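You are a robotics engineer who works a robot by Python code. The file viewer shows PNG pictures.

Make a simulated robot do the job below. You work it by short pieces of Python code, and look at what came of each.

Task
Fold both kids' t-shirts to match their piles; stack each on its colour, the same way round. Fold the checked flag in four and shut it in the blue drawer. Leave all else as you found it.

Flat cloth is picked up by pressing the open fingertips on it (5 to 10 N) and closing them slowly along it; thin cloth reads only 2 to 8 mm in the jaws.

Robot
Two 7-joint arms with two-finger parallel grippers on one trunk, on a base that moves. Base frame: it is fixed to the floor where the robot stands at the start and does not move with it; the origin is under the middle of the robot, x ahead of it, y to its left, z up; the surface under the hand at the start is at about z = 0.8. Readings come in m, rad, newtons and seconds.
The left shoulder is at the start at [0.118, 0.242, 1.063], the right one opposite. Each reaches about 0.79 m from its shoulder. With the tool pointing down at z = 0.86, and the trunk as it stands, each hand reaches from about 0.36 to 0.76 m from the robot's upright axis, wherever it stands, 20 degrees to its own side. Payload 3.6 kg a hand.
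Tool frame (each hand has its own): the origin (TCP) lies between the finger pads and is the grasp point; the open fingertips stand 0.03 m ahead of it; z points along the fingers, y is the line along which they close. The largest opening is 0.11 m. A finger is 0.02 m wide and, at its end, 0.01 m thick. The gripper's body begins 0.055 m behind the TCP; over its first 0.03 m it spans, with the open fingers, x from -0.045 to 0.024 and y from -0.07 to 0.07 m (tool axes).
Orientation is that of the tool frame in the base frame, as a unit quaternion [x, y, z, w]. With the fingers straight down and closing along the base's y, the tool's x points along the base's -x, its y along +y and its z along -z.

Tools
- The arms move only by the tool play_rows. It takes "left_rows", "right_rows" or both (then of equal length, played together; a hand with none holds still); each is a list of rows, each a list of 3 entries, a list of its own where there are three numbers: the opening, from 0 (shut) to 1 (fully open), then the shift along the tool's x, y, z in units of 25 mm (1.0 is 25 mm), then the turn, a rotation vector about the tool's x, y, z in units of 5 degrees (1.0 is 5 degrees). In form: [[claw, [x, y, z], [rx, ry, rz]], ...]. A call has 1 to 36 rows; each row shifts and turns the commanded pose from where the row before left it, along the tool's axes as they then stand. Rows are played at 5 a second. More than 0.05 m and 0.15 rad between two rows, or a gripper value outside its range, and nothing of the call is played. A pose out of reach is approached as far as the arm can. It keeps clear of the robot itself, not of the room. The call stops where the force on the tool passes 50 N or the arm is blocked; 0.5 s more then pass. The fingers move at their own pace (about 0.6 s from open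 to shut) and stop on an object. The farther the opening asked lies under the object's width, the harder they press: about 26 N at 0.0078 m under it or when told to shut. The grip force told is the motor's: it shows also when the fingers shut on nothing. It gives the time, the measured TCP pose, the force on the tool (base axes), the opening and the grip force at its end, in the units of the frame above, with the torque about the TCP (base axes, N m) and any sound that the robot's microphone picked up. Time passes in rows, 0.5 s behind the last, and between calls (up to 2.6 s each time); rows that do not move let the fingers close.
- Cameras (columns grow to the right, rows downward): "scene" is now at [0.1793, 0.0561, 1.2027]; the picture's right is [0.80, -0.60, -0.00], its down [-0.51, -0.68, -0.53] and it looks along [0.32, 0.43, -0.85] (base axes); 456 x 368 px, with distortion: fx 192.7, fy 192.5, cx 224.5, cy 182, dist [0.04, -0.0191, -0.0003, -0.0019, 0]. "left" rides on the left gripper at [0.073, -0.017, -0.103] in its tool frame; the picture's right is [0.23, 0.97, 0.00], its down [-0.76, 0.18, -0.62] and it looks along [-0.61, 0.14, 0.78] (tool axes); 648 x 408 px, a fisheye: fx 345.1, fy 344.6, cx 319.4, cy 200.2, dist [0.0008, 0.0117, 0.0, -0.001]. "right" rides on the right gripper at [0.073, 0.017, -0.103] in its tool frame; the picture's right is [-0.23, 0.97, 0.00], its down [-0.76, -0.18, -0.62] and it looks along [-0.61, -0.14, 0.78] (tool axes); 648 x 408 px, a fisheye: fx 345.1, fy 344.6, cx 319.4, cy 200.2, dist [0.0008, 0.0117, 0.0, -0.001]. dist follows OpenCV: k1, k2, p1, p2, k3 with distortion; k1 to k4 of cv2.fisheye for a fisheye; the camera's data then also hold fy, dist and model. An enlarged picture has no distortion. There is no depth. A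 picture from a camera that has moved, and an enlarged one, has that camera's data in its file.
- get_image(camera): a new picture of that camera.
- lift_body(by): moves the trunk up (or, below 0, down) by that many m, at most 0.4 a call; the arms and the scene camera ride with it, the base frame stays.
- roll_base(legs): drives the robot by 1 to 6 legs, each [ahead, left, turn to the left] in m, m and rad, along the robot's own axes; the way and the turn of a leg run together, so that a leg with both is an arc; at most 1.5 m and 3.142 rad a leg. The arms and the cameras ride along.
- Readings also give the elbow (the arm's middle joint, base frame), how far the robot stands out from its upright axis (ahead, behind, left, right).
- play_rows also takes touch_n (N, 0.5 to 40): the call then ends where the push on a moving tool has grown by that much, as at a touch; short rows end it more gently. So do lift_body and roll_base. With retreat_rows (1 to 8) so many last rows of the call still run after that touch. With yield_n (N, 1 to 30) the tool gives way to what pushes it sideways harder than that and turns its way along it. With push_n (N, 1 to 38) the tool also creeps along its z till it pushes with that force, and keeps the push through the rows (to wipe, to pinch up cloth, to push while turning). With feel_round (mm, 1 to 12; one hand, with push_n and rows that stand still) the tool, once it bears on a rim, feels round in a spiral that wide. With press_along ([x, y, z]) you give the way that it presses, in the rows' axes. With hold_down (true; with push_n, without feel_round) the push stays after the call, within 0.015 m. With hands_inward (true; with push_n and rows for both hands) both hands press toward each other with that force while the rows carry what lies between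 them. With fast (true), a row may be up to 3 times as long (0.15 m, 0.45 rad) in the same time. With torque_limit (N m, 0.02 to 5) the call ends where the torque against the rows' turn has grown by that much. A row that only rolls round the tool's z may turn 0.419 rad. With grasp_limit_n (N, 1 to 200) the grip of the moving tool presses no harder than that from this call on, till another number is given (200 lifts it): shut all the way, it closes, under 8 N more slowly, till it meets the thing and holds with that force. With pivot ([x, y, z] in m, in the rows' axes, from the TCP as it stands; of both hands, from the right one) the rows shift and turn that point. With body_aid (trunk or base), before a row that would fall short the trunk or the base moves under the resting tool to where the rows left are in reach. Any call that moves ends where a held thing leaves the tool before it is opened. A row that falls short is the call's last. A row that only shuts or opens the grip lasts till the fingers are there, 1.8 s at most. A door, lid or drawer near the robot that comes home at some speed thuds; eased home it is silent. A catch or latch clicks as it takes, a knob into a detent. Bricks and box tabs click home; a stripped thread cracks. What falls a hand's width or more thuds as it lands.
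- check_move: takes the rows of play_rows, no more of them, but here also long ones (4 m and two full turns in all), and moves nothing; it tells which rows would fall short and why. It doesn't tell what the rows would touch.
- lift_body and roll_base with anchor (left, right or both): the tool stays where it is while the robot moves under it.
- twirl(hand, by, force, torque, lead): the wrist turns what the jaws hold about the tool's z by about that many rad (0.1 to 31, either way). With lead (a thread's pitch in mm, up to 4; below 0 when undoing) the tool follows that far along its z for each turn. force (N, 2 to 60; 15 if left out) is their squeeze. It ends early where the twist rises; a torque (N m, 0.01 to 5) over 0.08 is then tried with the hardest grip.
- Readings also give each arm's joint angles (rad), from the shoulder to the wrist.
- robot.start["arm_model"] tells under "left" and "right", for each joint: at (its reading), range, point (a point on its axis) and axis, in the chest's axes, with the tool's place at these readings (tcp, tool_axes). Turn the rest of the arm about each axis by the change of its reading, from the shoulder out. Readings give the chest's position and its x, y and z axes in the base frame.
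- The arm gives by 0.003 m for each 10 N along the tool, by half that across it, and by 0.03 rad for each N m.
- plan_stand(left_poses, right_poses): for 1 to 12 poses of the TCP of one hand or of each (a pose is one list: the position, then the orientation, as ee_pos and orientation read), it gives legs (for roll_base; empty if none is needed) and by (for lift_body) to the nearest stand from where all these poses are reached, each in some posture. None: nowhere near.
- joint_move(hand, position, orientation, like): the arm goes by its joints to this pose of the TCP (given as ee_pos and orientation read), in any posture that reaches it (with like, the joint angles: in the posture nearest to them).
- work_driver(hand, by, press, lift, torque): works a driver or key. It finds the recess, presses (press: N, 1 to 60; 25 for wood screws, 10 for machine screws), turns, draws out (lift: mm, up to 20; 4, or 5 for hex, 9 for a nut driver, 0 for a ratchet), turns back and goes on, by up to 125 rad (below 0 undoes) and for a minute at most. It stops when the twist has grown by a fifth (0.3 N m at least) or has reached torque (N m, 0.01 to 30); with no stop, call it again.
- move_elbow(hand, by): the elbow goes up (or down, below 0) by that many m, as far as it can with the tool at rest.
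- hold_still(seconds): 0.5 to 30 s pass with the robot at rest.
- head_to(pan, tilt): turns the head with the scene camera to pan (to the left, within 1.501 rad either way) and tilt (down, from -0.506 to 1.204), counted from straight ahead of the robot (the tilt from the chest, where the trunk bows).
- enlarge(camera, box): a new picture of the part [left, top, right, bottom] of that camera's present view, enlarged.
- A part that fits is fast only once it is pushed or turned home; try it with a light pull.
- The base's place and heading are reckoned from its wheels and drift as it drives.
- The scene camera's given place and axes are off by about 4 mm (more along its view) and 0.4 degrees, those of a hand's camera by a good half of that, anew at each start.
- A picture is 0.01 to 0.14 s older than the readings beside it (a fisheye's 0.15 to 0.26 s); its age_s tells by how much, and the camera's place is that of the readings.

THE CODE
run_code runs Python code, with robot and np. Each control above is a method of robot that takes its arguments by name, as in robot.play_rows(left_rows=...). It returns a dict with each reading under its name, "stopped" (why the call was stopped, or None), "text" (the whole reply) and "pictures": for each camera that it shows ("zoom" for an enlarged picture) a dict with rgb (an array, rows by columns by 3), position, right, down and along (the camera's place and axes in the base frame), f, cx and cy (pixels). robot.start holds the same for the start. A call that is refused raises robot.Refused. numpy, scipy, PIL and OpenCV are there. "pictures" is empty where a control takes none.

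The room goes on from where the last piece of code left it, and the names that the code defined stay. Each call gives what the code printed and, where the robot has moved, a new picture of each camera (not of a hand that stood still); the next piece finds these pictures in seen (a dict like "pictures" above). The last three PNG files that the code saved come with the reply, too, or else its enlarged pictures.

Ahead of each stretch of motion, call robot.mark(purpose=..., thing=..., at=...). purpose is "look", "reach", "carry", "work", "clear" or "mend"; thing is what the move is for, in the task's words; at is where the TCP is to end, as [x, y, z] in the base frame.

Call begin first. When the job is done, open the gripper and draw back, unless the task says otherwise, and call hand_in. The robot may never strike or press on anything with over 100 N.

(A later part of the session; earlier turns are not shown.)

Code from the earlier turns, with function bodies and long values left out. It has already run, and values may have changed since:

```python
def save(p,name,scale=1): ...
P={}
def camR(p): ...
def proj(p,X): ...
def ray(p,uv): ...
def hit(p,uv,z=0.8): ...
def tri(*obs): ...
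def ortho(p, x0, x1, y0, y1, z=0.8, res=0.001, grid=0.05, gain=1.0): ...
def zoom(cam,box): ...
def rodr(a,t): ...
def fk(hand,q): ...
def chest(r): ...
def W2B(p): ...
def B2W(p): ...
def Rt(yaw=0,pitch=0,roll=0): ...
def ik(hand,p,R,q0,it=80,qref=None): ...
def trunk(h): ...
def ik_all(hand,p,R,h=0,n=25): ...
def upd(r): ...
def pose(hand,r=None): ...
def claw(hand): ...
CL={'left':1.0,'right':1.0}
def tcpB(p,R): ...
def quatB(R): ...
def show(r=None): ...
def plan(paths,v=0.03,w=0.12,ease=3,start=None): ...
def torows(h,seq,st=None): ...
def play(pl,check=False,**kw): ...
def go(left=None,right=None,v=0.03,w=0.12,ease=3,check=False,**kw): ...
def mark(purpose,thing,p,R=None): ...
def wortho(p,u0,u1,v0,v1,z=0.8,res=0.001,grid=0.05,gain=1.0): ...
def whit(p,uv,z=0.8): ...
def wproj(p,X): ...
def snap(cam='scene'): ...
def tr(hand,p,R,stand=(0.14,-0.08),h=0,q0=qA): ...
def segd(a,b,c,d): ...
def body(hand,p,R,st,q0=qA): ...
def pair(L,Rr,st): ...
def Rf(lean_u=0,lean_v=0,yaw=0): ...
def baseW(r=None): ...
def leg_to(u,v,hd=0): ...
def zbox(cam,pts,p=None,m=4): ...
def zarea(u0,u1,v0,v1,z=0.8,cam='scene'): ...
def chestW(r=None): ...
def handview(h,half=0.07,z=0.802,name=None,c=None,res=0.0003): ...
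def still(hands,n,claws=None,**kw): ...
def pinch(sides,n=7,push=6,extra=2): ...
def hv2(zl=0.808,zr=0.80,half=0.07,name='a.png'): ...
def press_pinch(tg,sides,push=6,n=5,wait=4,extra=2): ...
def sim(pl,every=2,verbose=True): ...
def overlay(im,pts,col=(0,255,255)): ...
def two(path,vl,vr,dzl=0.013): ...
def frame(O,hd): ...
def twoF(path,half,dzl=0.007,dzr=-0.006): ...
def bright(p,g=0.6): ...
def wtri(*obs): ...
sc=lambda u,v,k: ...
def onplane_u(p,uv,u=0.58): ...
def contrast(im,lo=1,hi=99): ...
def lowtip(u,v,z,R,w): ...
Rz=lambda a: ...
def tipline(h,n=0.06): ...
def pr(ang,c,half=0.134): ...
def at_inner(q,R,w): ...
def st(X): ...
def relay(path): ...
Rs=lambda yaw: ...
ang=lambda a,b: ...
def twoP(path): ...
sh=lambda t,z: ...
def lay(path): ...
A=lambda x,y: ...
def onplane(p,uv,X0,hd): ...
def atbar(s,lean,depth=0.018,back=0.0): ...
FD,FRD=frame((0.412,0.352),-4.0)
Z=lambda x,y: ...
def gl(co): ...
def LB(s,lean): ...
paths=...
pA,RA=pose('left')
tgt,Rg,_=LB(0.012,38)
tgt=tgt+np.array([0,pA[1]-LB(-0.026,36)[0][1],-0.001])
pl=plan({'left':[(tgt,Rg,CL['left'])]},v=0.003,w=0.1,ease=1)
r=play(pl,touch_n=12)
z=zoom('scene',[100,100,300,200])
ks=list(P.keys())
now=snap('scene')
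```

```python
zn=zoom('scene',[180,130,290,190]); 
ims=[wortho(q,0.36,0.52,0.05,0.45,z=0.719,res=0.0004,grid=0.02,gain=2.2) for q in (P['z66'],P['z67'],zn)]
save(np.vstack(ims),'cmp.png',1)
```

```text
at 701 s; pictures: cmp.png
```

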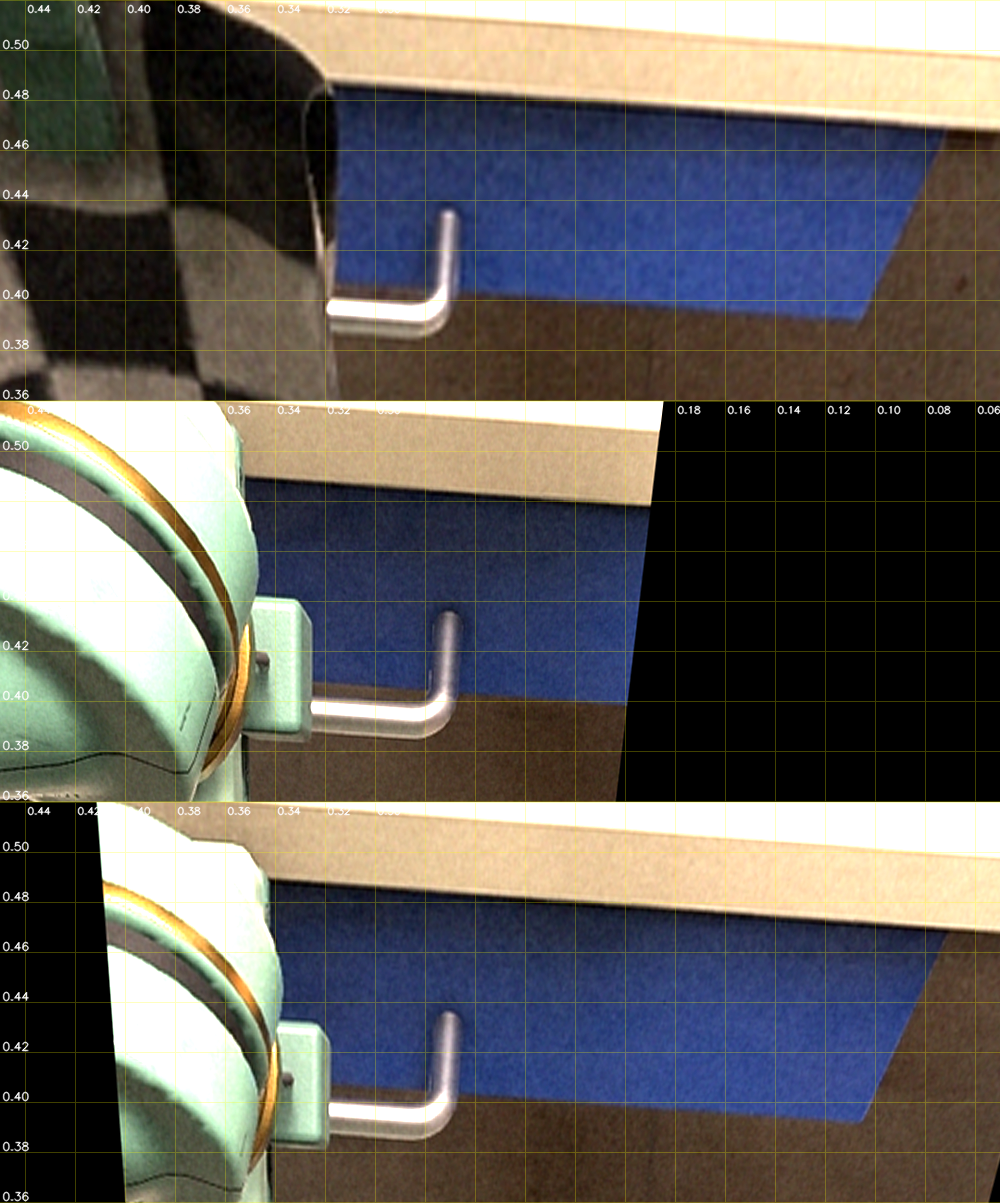

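```python
pA,RA=pose('left'); zA=RA[:,2]; yA=RA[:,1]
q1=pA-0.002*yA
path=[(q1-0.004*zA,RA,0.024/0.11),(q1-0.035*zA,RA,0.026/0.11),(np.array([0.345,0.375,0.79]),FRD(28,0,-90),0.6),(np.array([0.27,0.46,0.92]),FRD(8,0,-90),1.0)]
a_=plan({'left':path[:1]},v=0.002,ease=0)['left']
b_=plan({'left':path[1:]},v=0.022,w=0.1,ease=3,start={'left':a_[-1]})['left']
pl={'left':a_+b_}
for x in pl['left']: print(x[0].round(3),round(x[2]*110))
sim(pl); c=play(pl,check=True)
if 'every row' in c['text']:
    mark('clear','blue drawer',path[-1][0],path[-1][1])
    r=play(pl); show()
    zn=zoom('scene',[110,120,300,200]); save(bright(zn['rgb'],1.6),'z1.png',2)
    save(np.vstack([wortho(q,0.36,0.52,0.05,0.62,z=0.719,res=0.0005,grid=0.02,gain=2.2) for q in (P['z66'],zn)]),'cmp.png',1)
```

```text
[0.427 0.349 0.699] 17
[0.426 0.349 0.7  ] 20
[0.425 0.349 0.701] 24
[0.423 0.349 0.704] 24
[0.416 0.349 0.713] 25
[0.405 0.351 0.726] 26
[0.391 0.354 0.742] 36
[0.376 0.359 0.756] 45
[0.362 0.366 0.771] 54
[0.349 0.373 0.785] 63
[0.337 0.38  0.801] 70
[0.326 0.388 0.816] 75
[0.316 0.397 0.832] 80
[0.306 0.407 0.847] 86
[0.297 0.417 0.863] 91
[0.288 0.429 0.879] 97
[0.28  0.441 0.895] 102
[0.274 0.451 0.909] 106
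[0.271 0.458 0.917] 109
[0.27 0.46 0.92] 110
{'e': 0.0, 'cl': 0.255, 'mg': 0.326, 'reach': 0.451} {'left': array([ 1.89,  0.86, -1.34,  2.16,  2.36, -2.16,  0.47]), 'right': array([ 2.25,  0.96, -1.72,  1.9 ,  2.54, -2.05,  1.63])} low elbows {'left': array([0.19, 0.62, 0.92]), 'right': array([ 0.07, -0.2 ,  1.13])}
check 20 rows: every row is in reach
t 705.5 stopped None base [-0.2582, 0.2553, 0.109] chest [-0.1587, 0.2682, 1.0638]
  left tip [0.271 0.46  0.92 ] z [ 0.14 -0.01 -0.99] x [0.07 1.   0.  ] w 0.1092 gf 0.1 F [0.2, 0.0, 0.1] q [ 1.92  0.85 -1.37  2.16  2.35 -2.14  0.46] el [0.16 0.73 1.08]
  right tip [0.27  0.    0.949] z [-0.  0. -1.] x [-1.    0.07  0.  ] w 0.1074 gf 0.0 F [0.6, 0.3, 0.0] q [ 2.26  0.96 -1.72  1.9   2.54 -2.05  1.63] el [ 0.06 -0.2   1.13]
  >> ["left joints allow a turn about the tool's z of: [4.014, -3.142]"]
at 706 s; pictures: scene, left, z1.png, cmp.png
```

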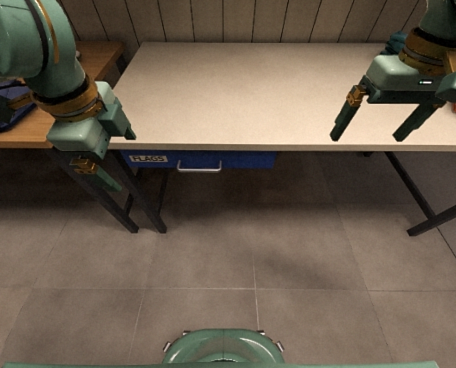

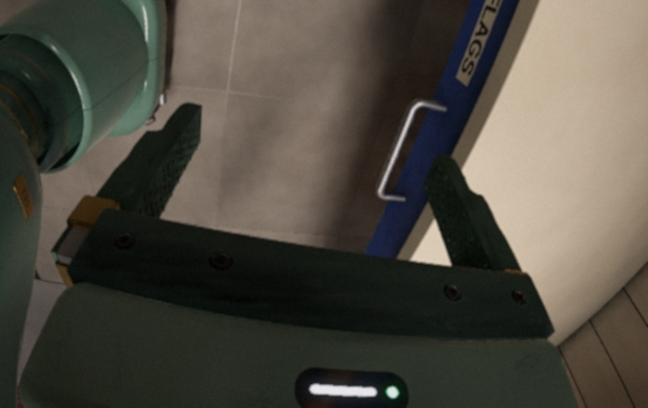

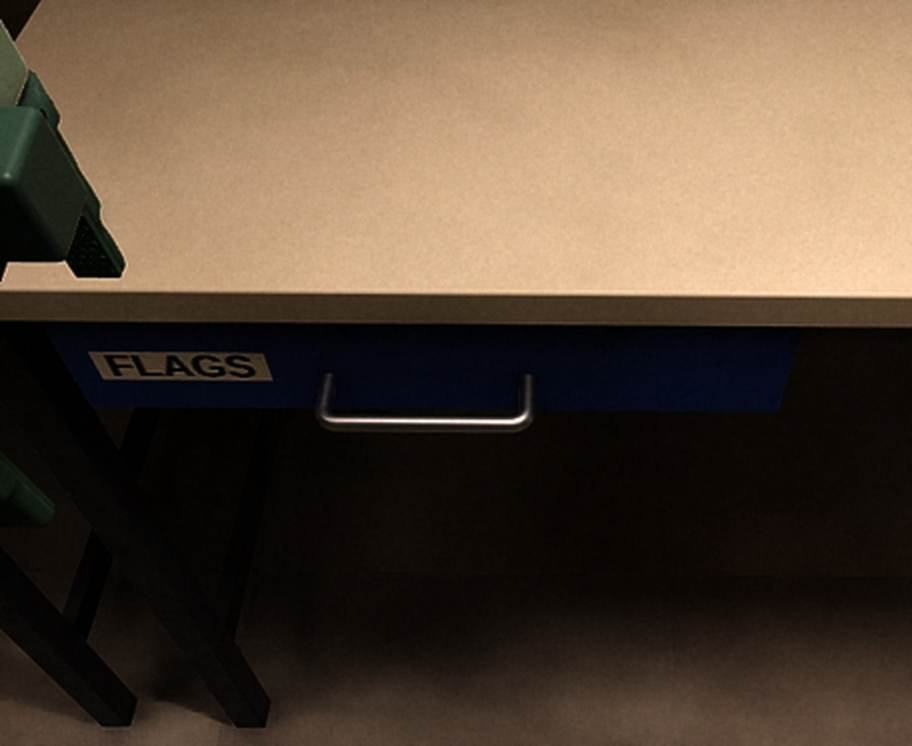

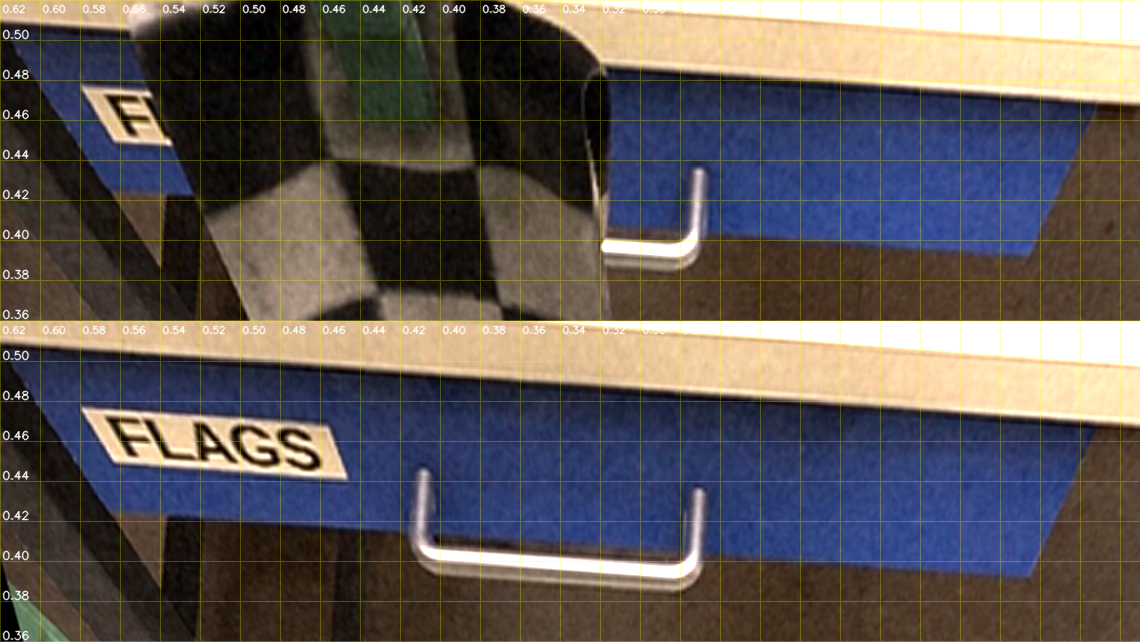

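```python
a1=zoom('scene',[356,10,456,130]); save(bright(a1['rgb'],1.4),'z1.png',1.6)
a2=zoom('right',[0,250,130,400]); save(bright(a2['rgb'],1.4),'z2.png',1)
a3=zoom('scene',[0,20,150,160]); save(bright(a3['rgb'],1.4),'z3.png',1.5)
```

```text
at 706 s; pictures: z1.png, z2.png, z3.png
```

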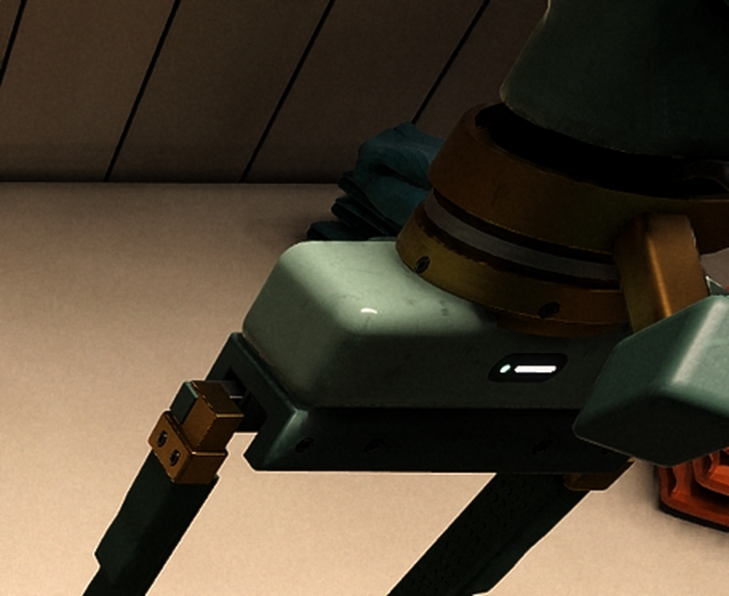

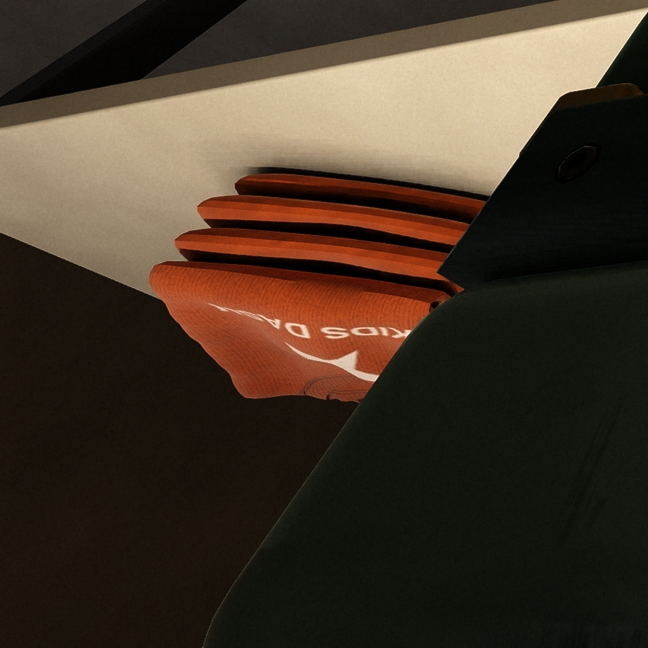

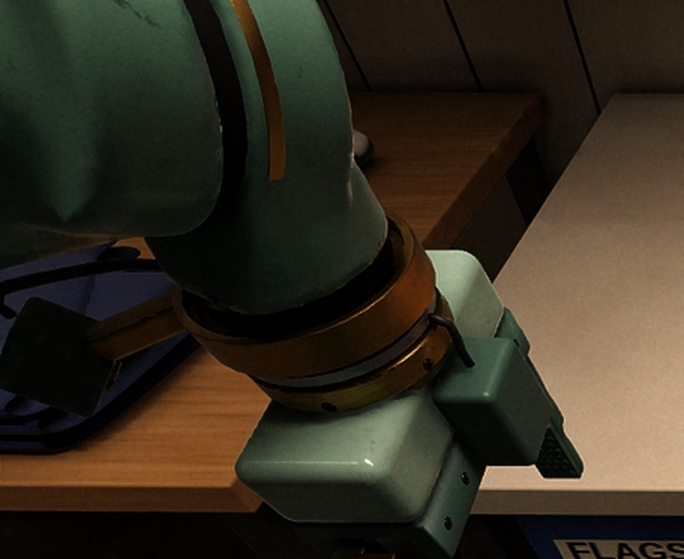

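Request:
hand_in()

```text
Handed in.
```

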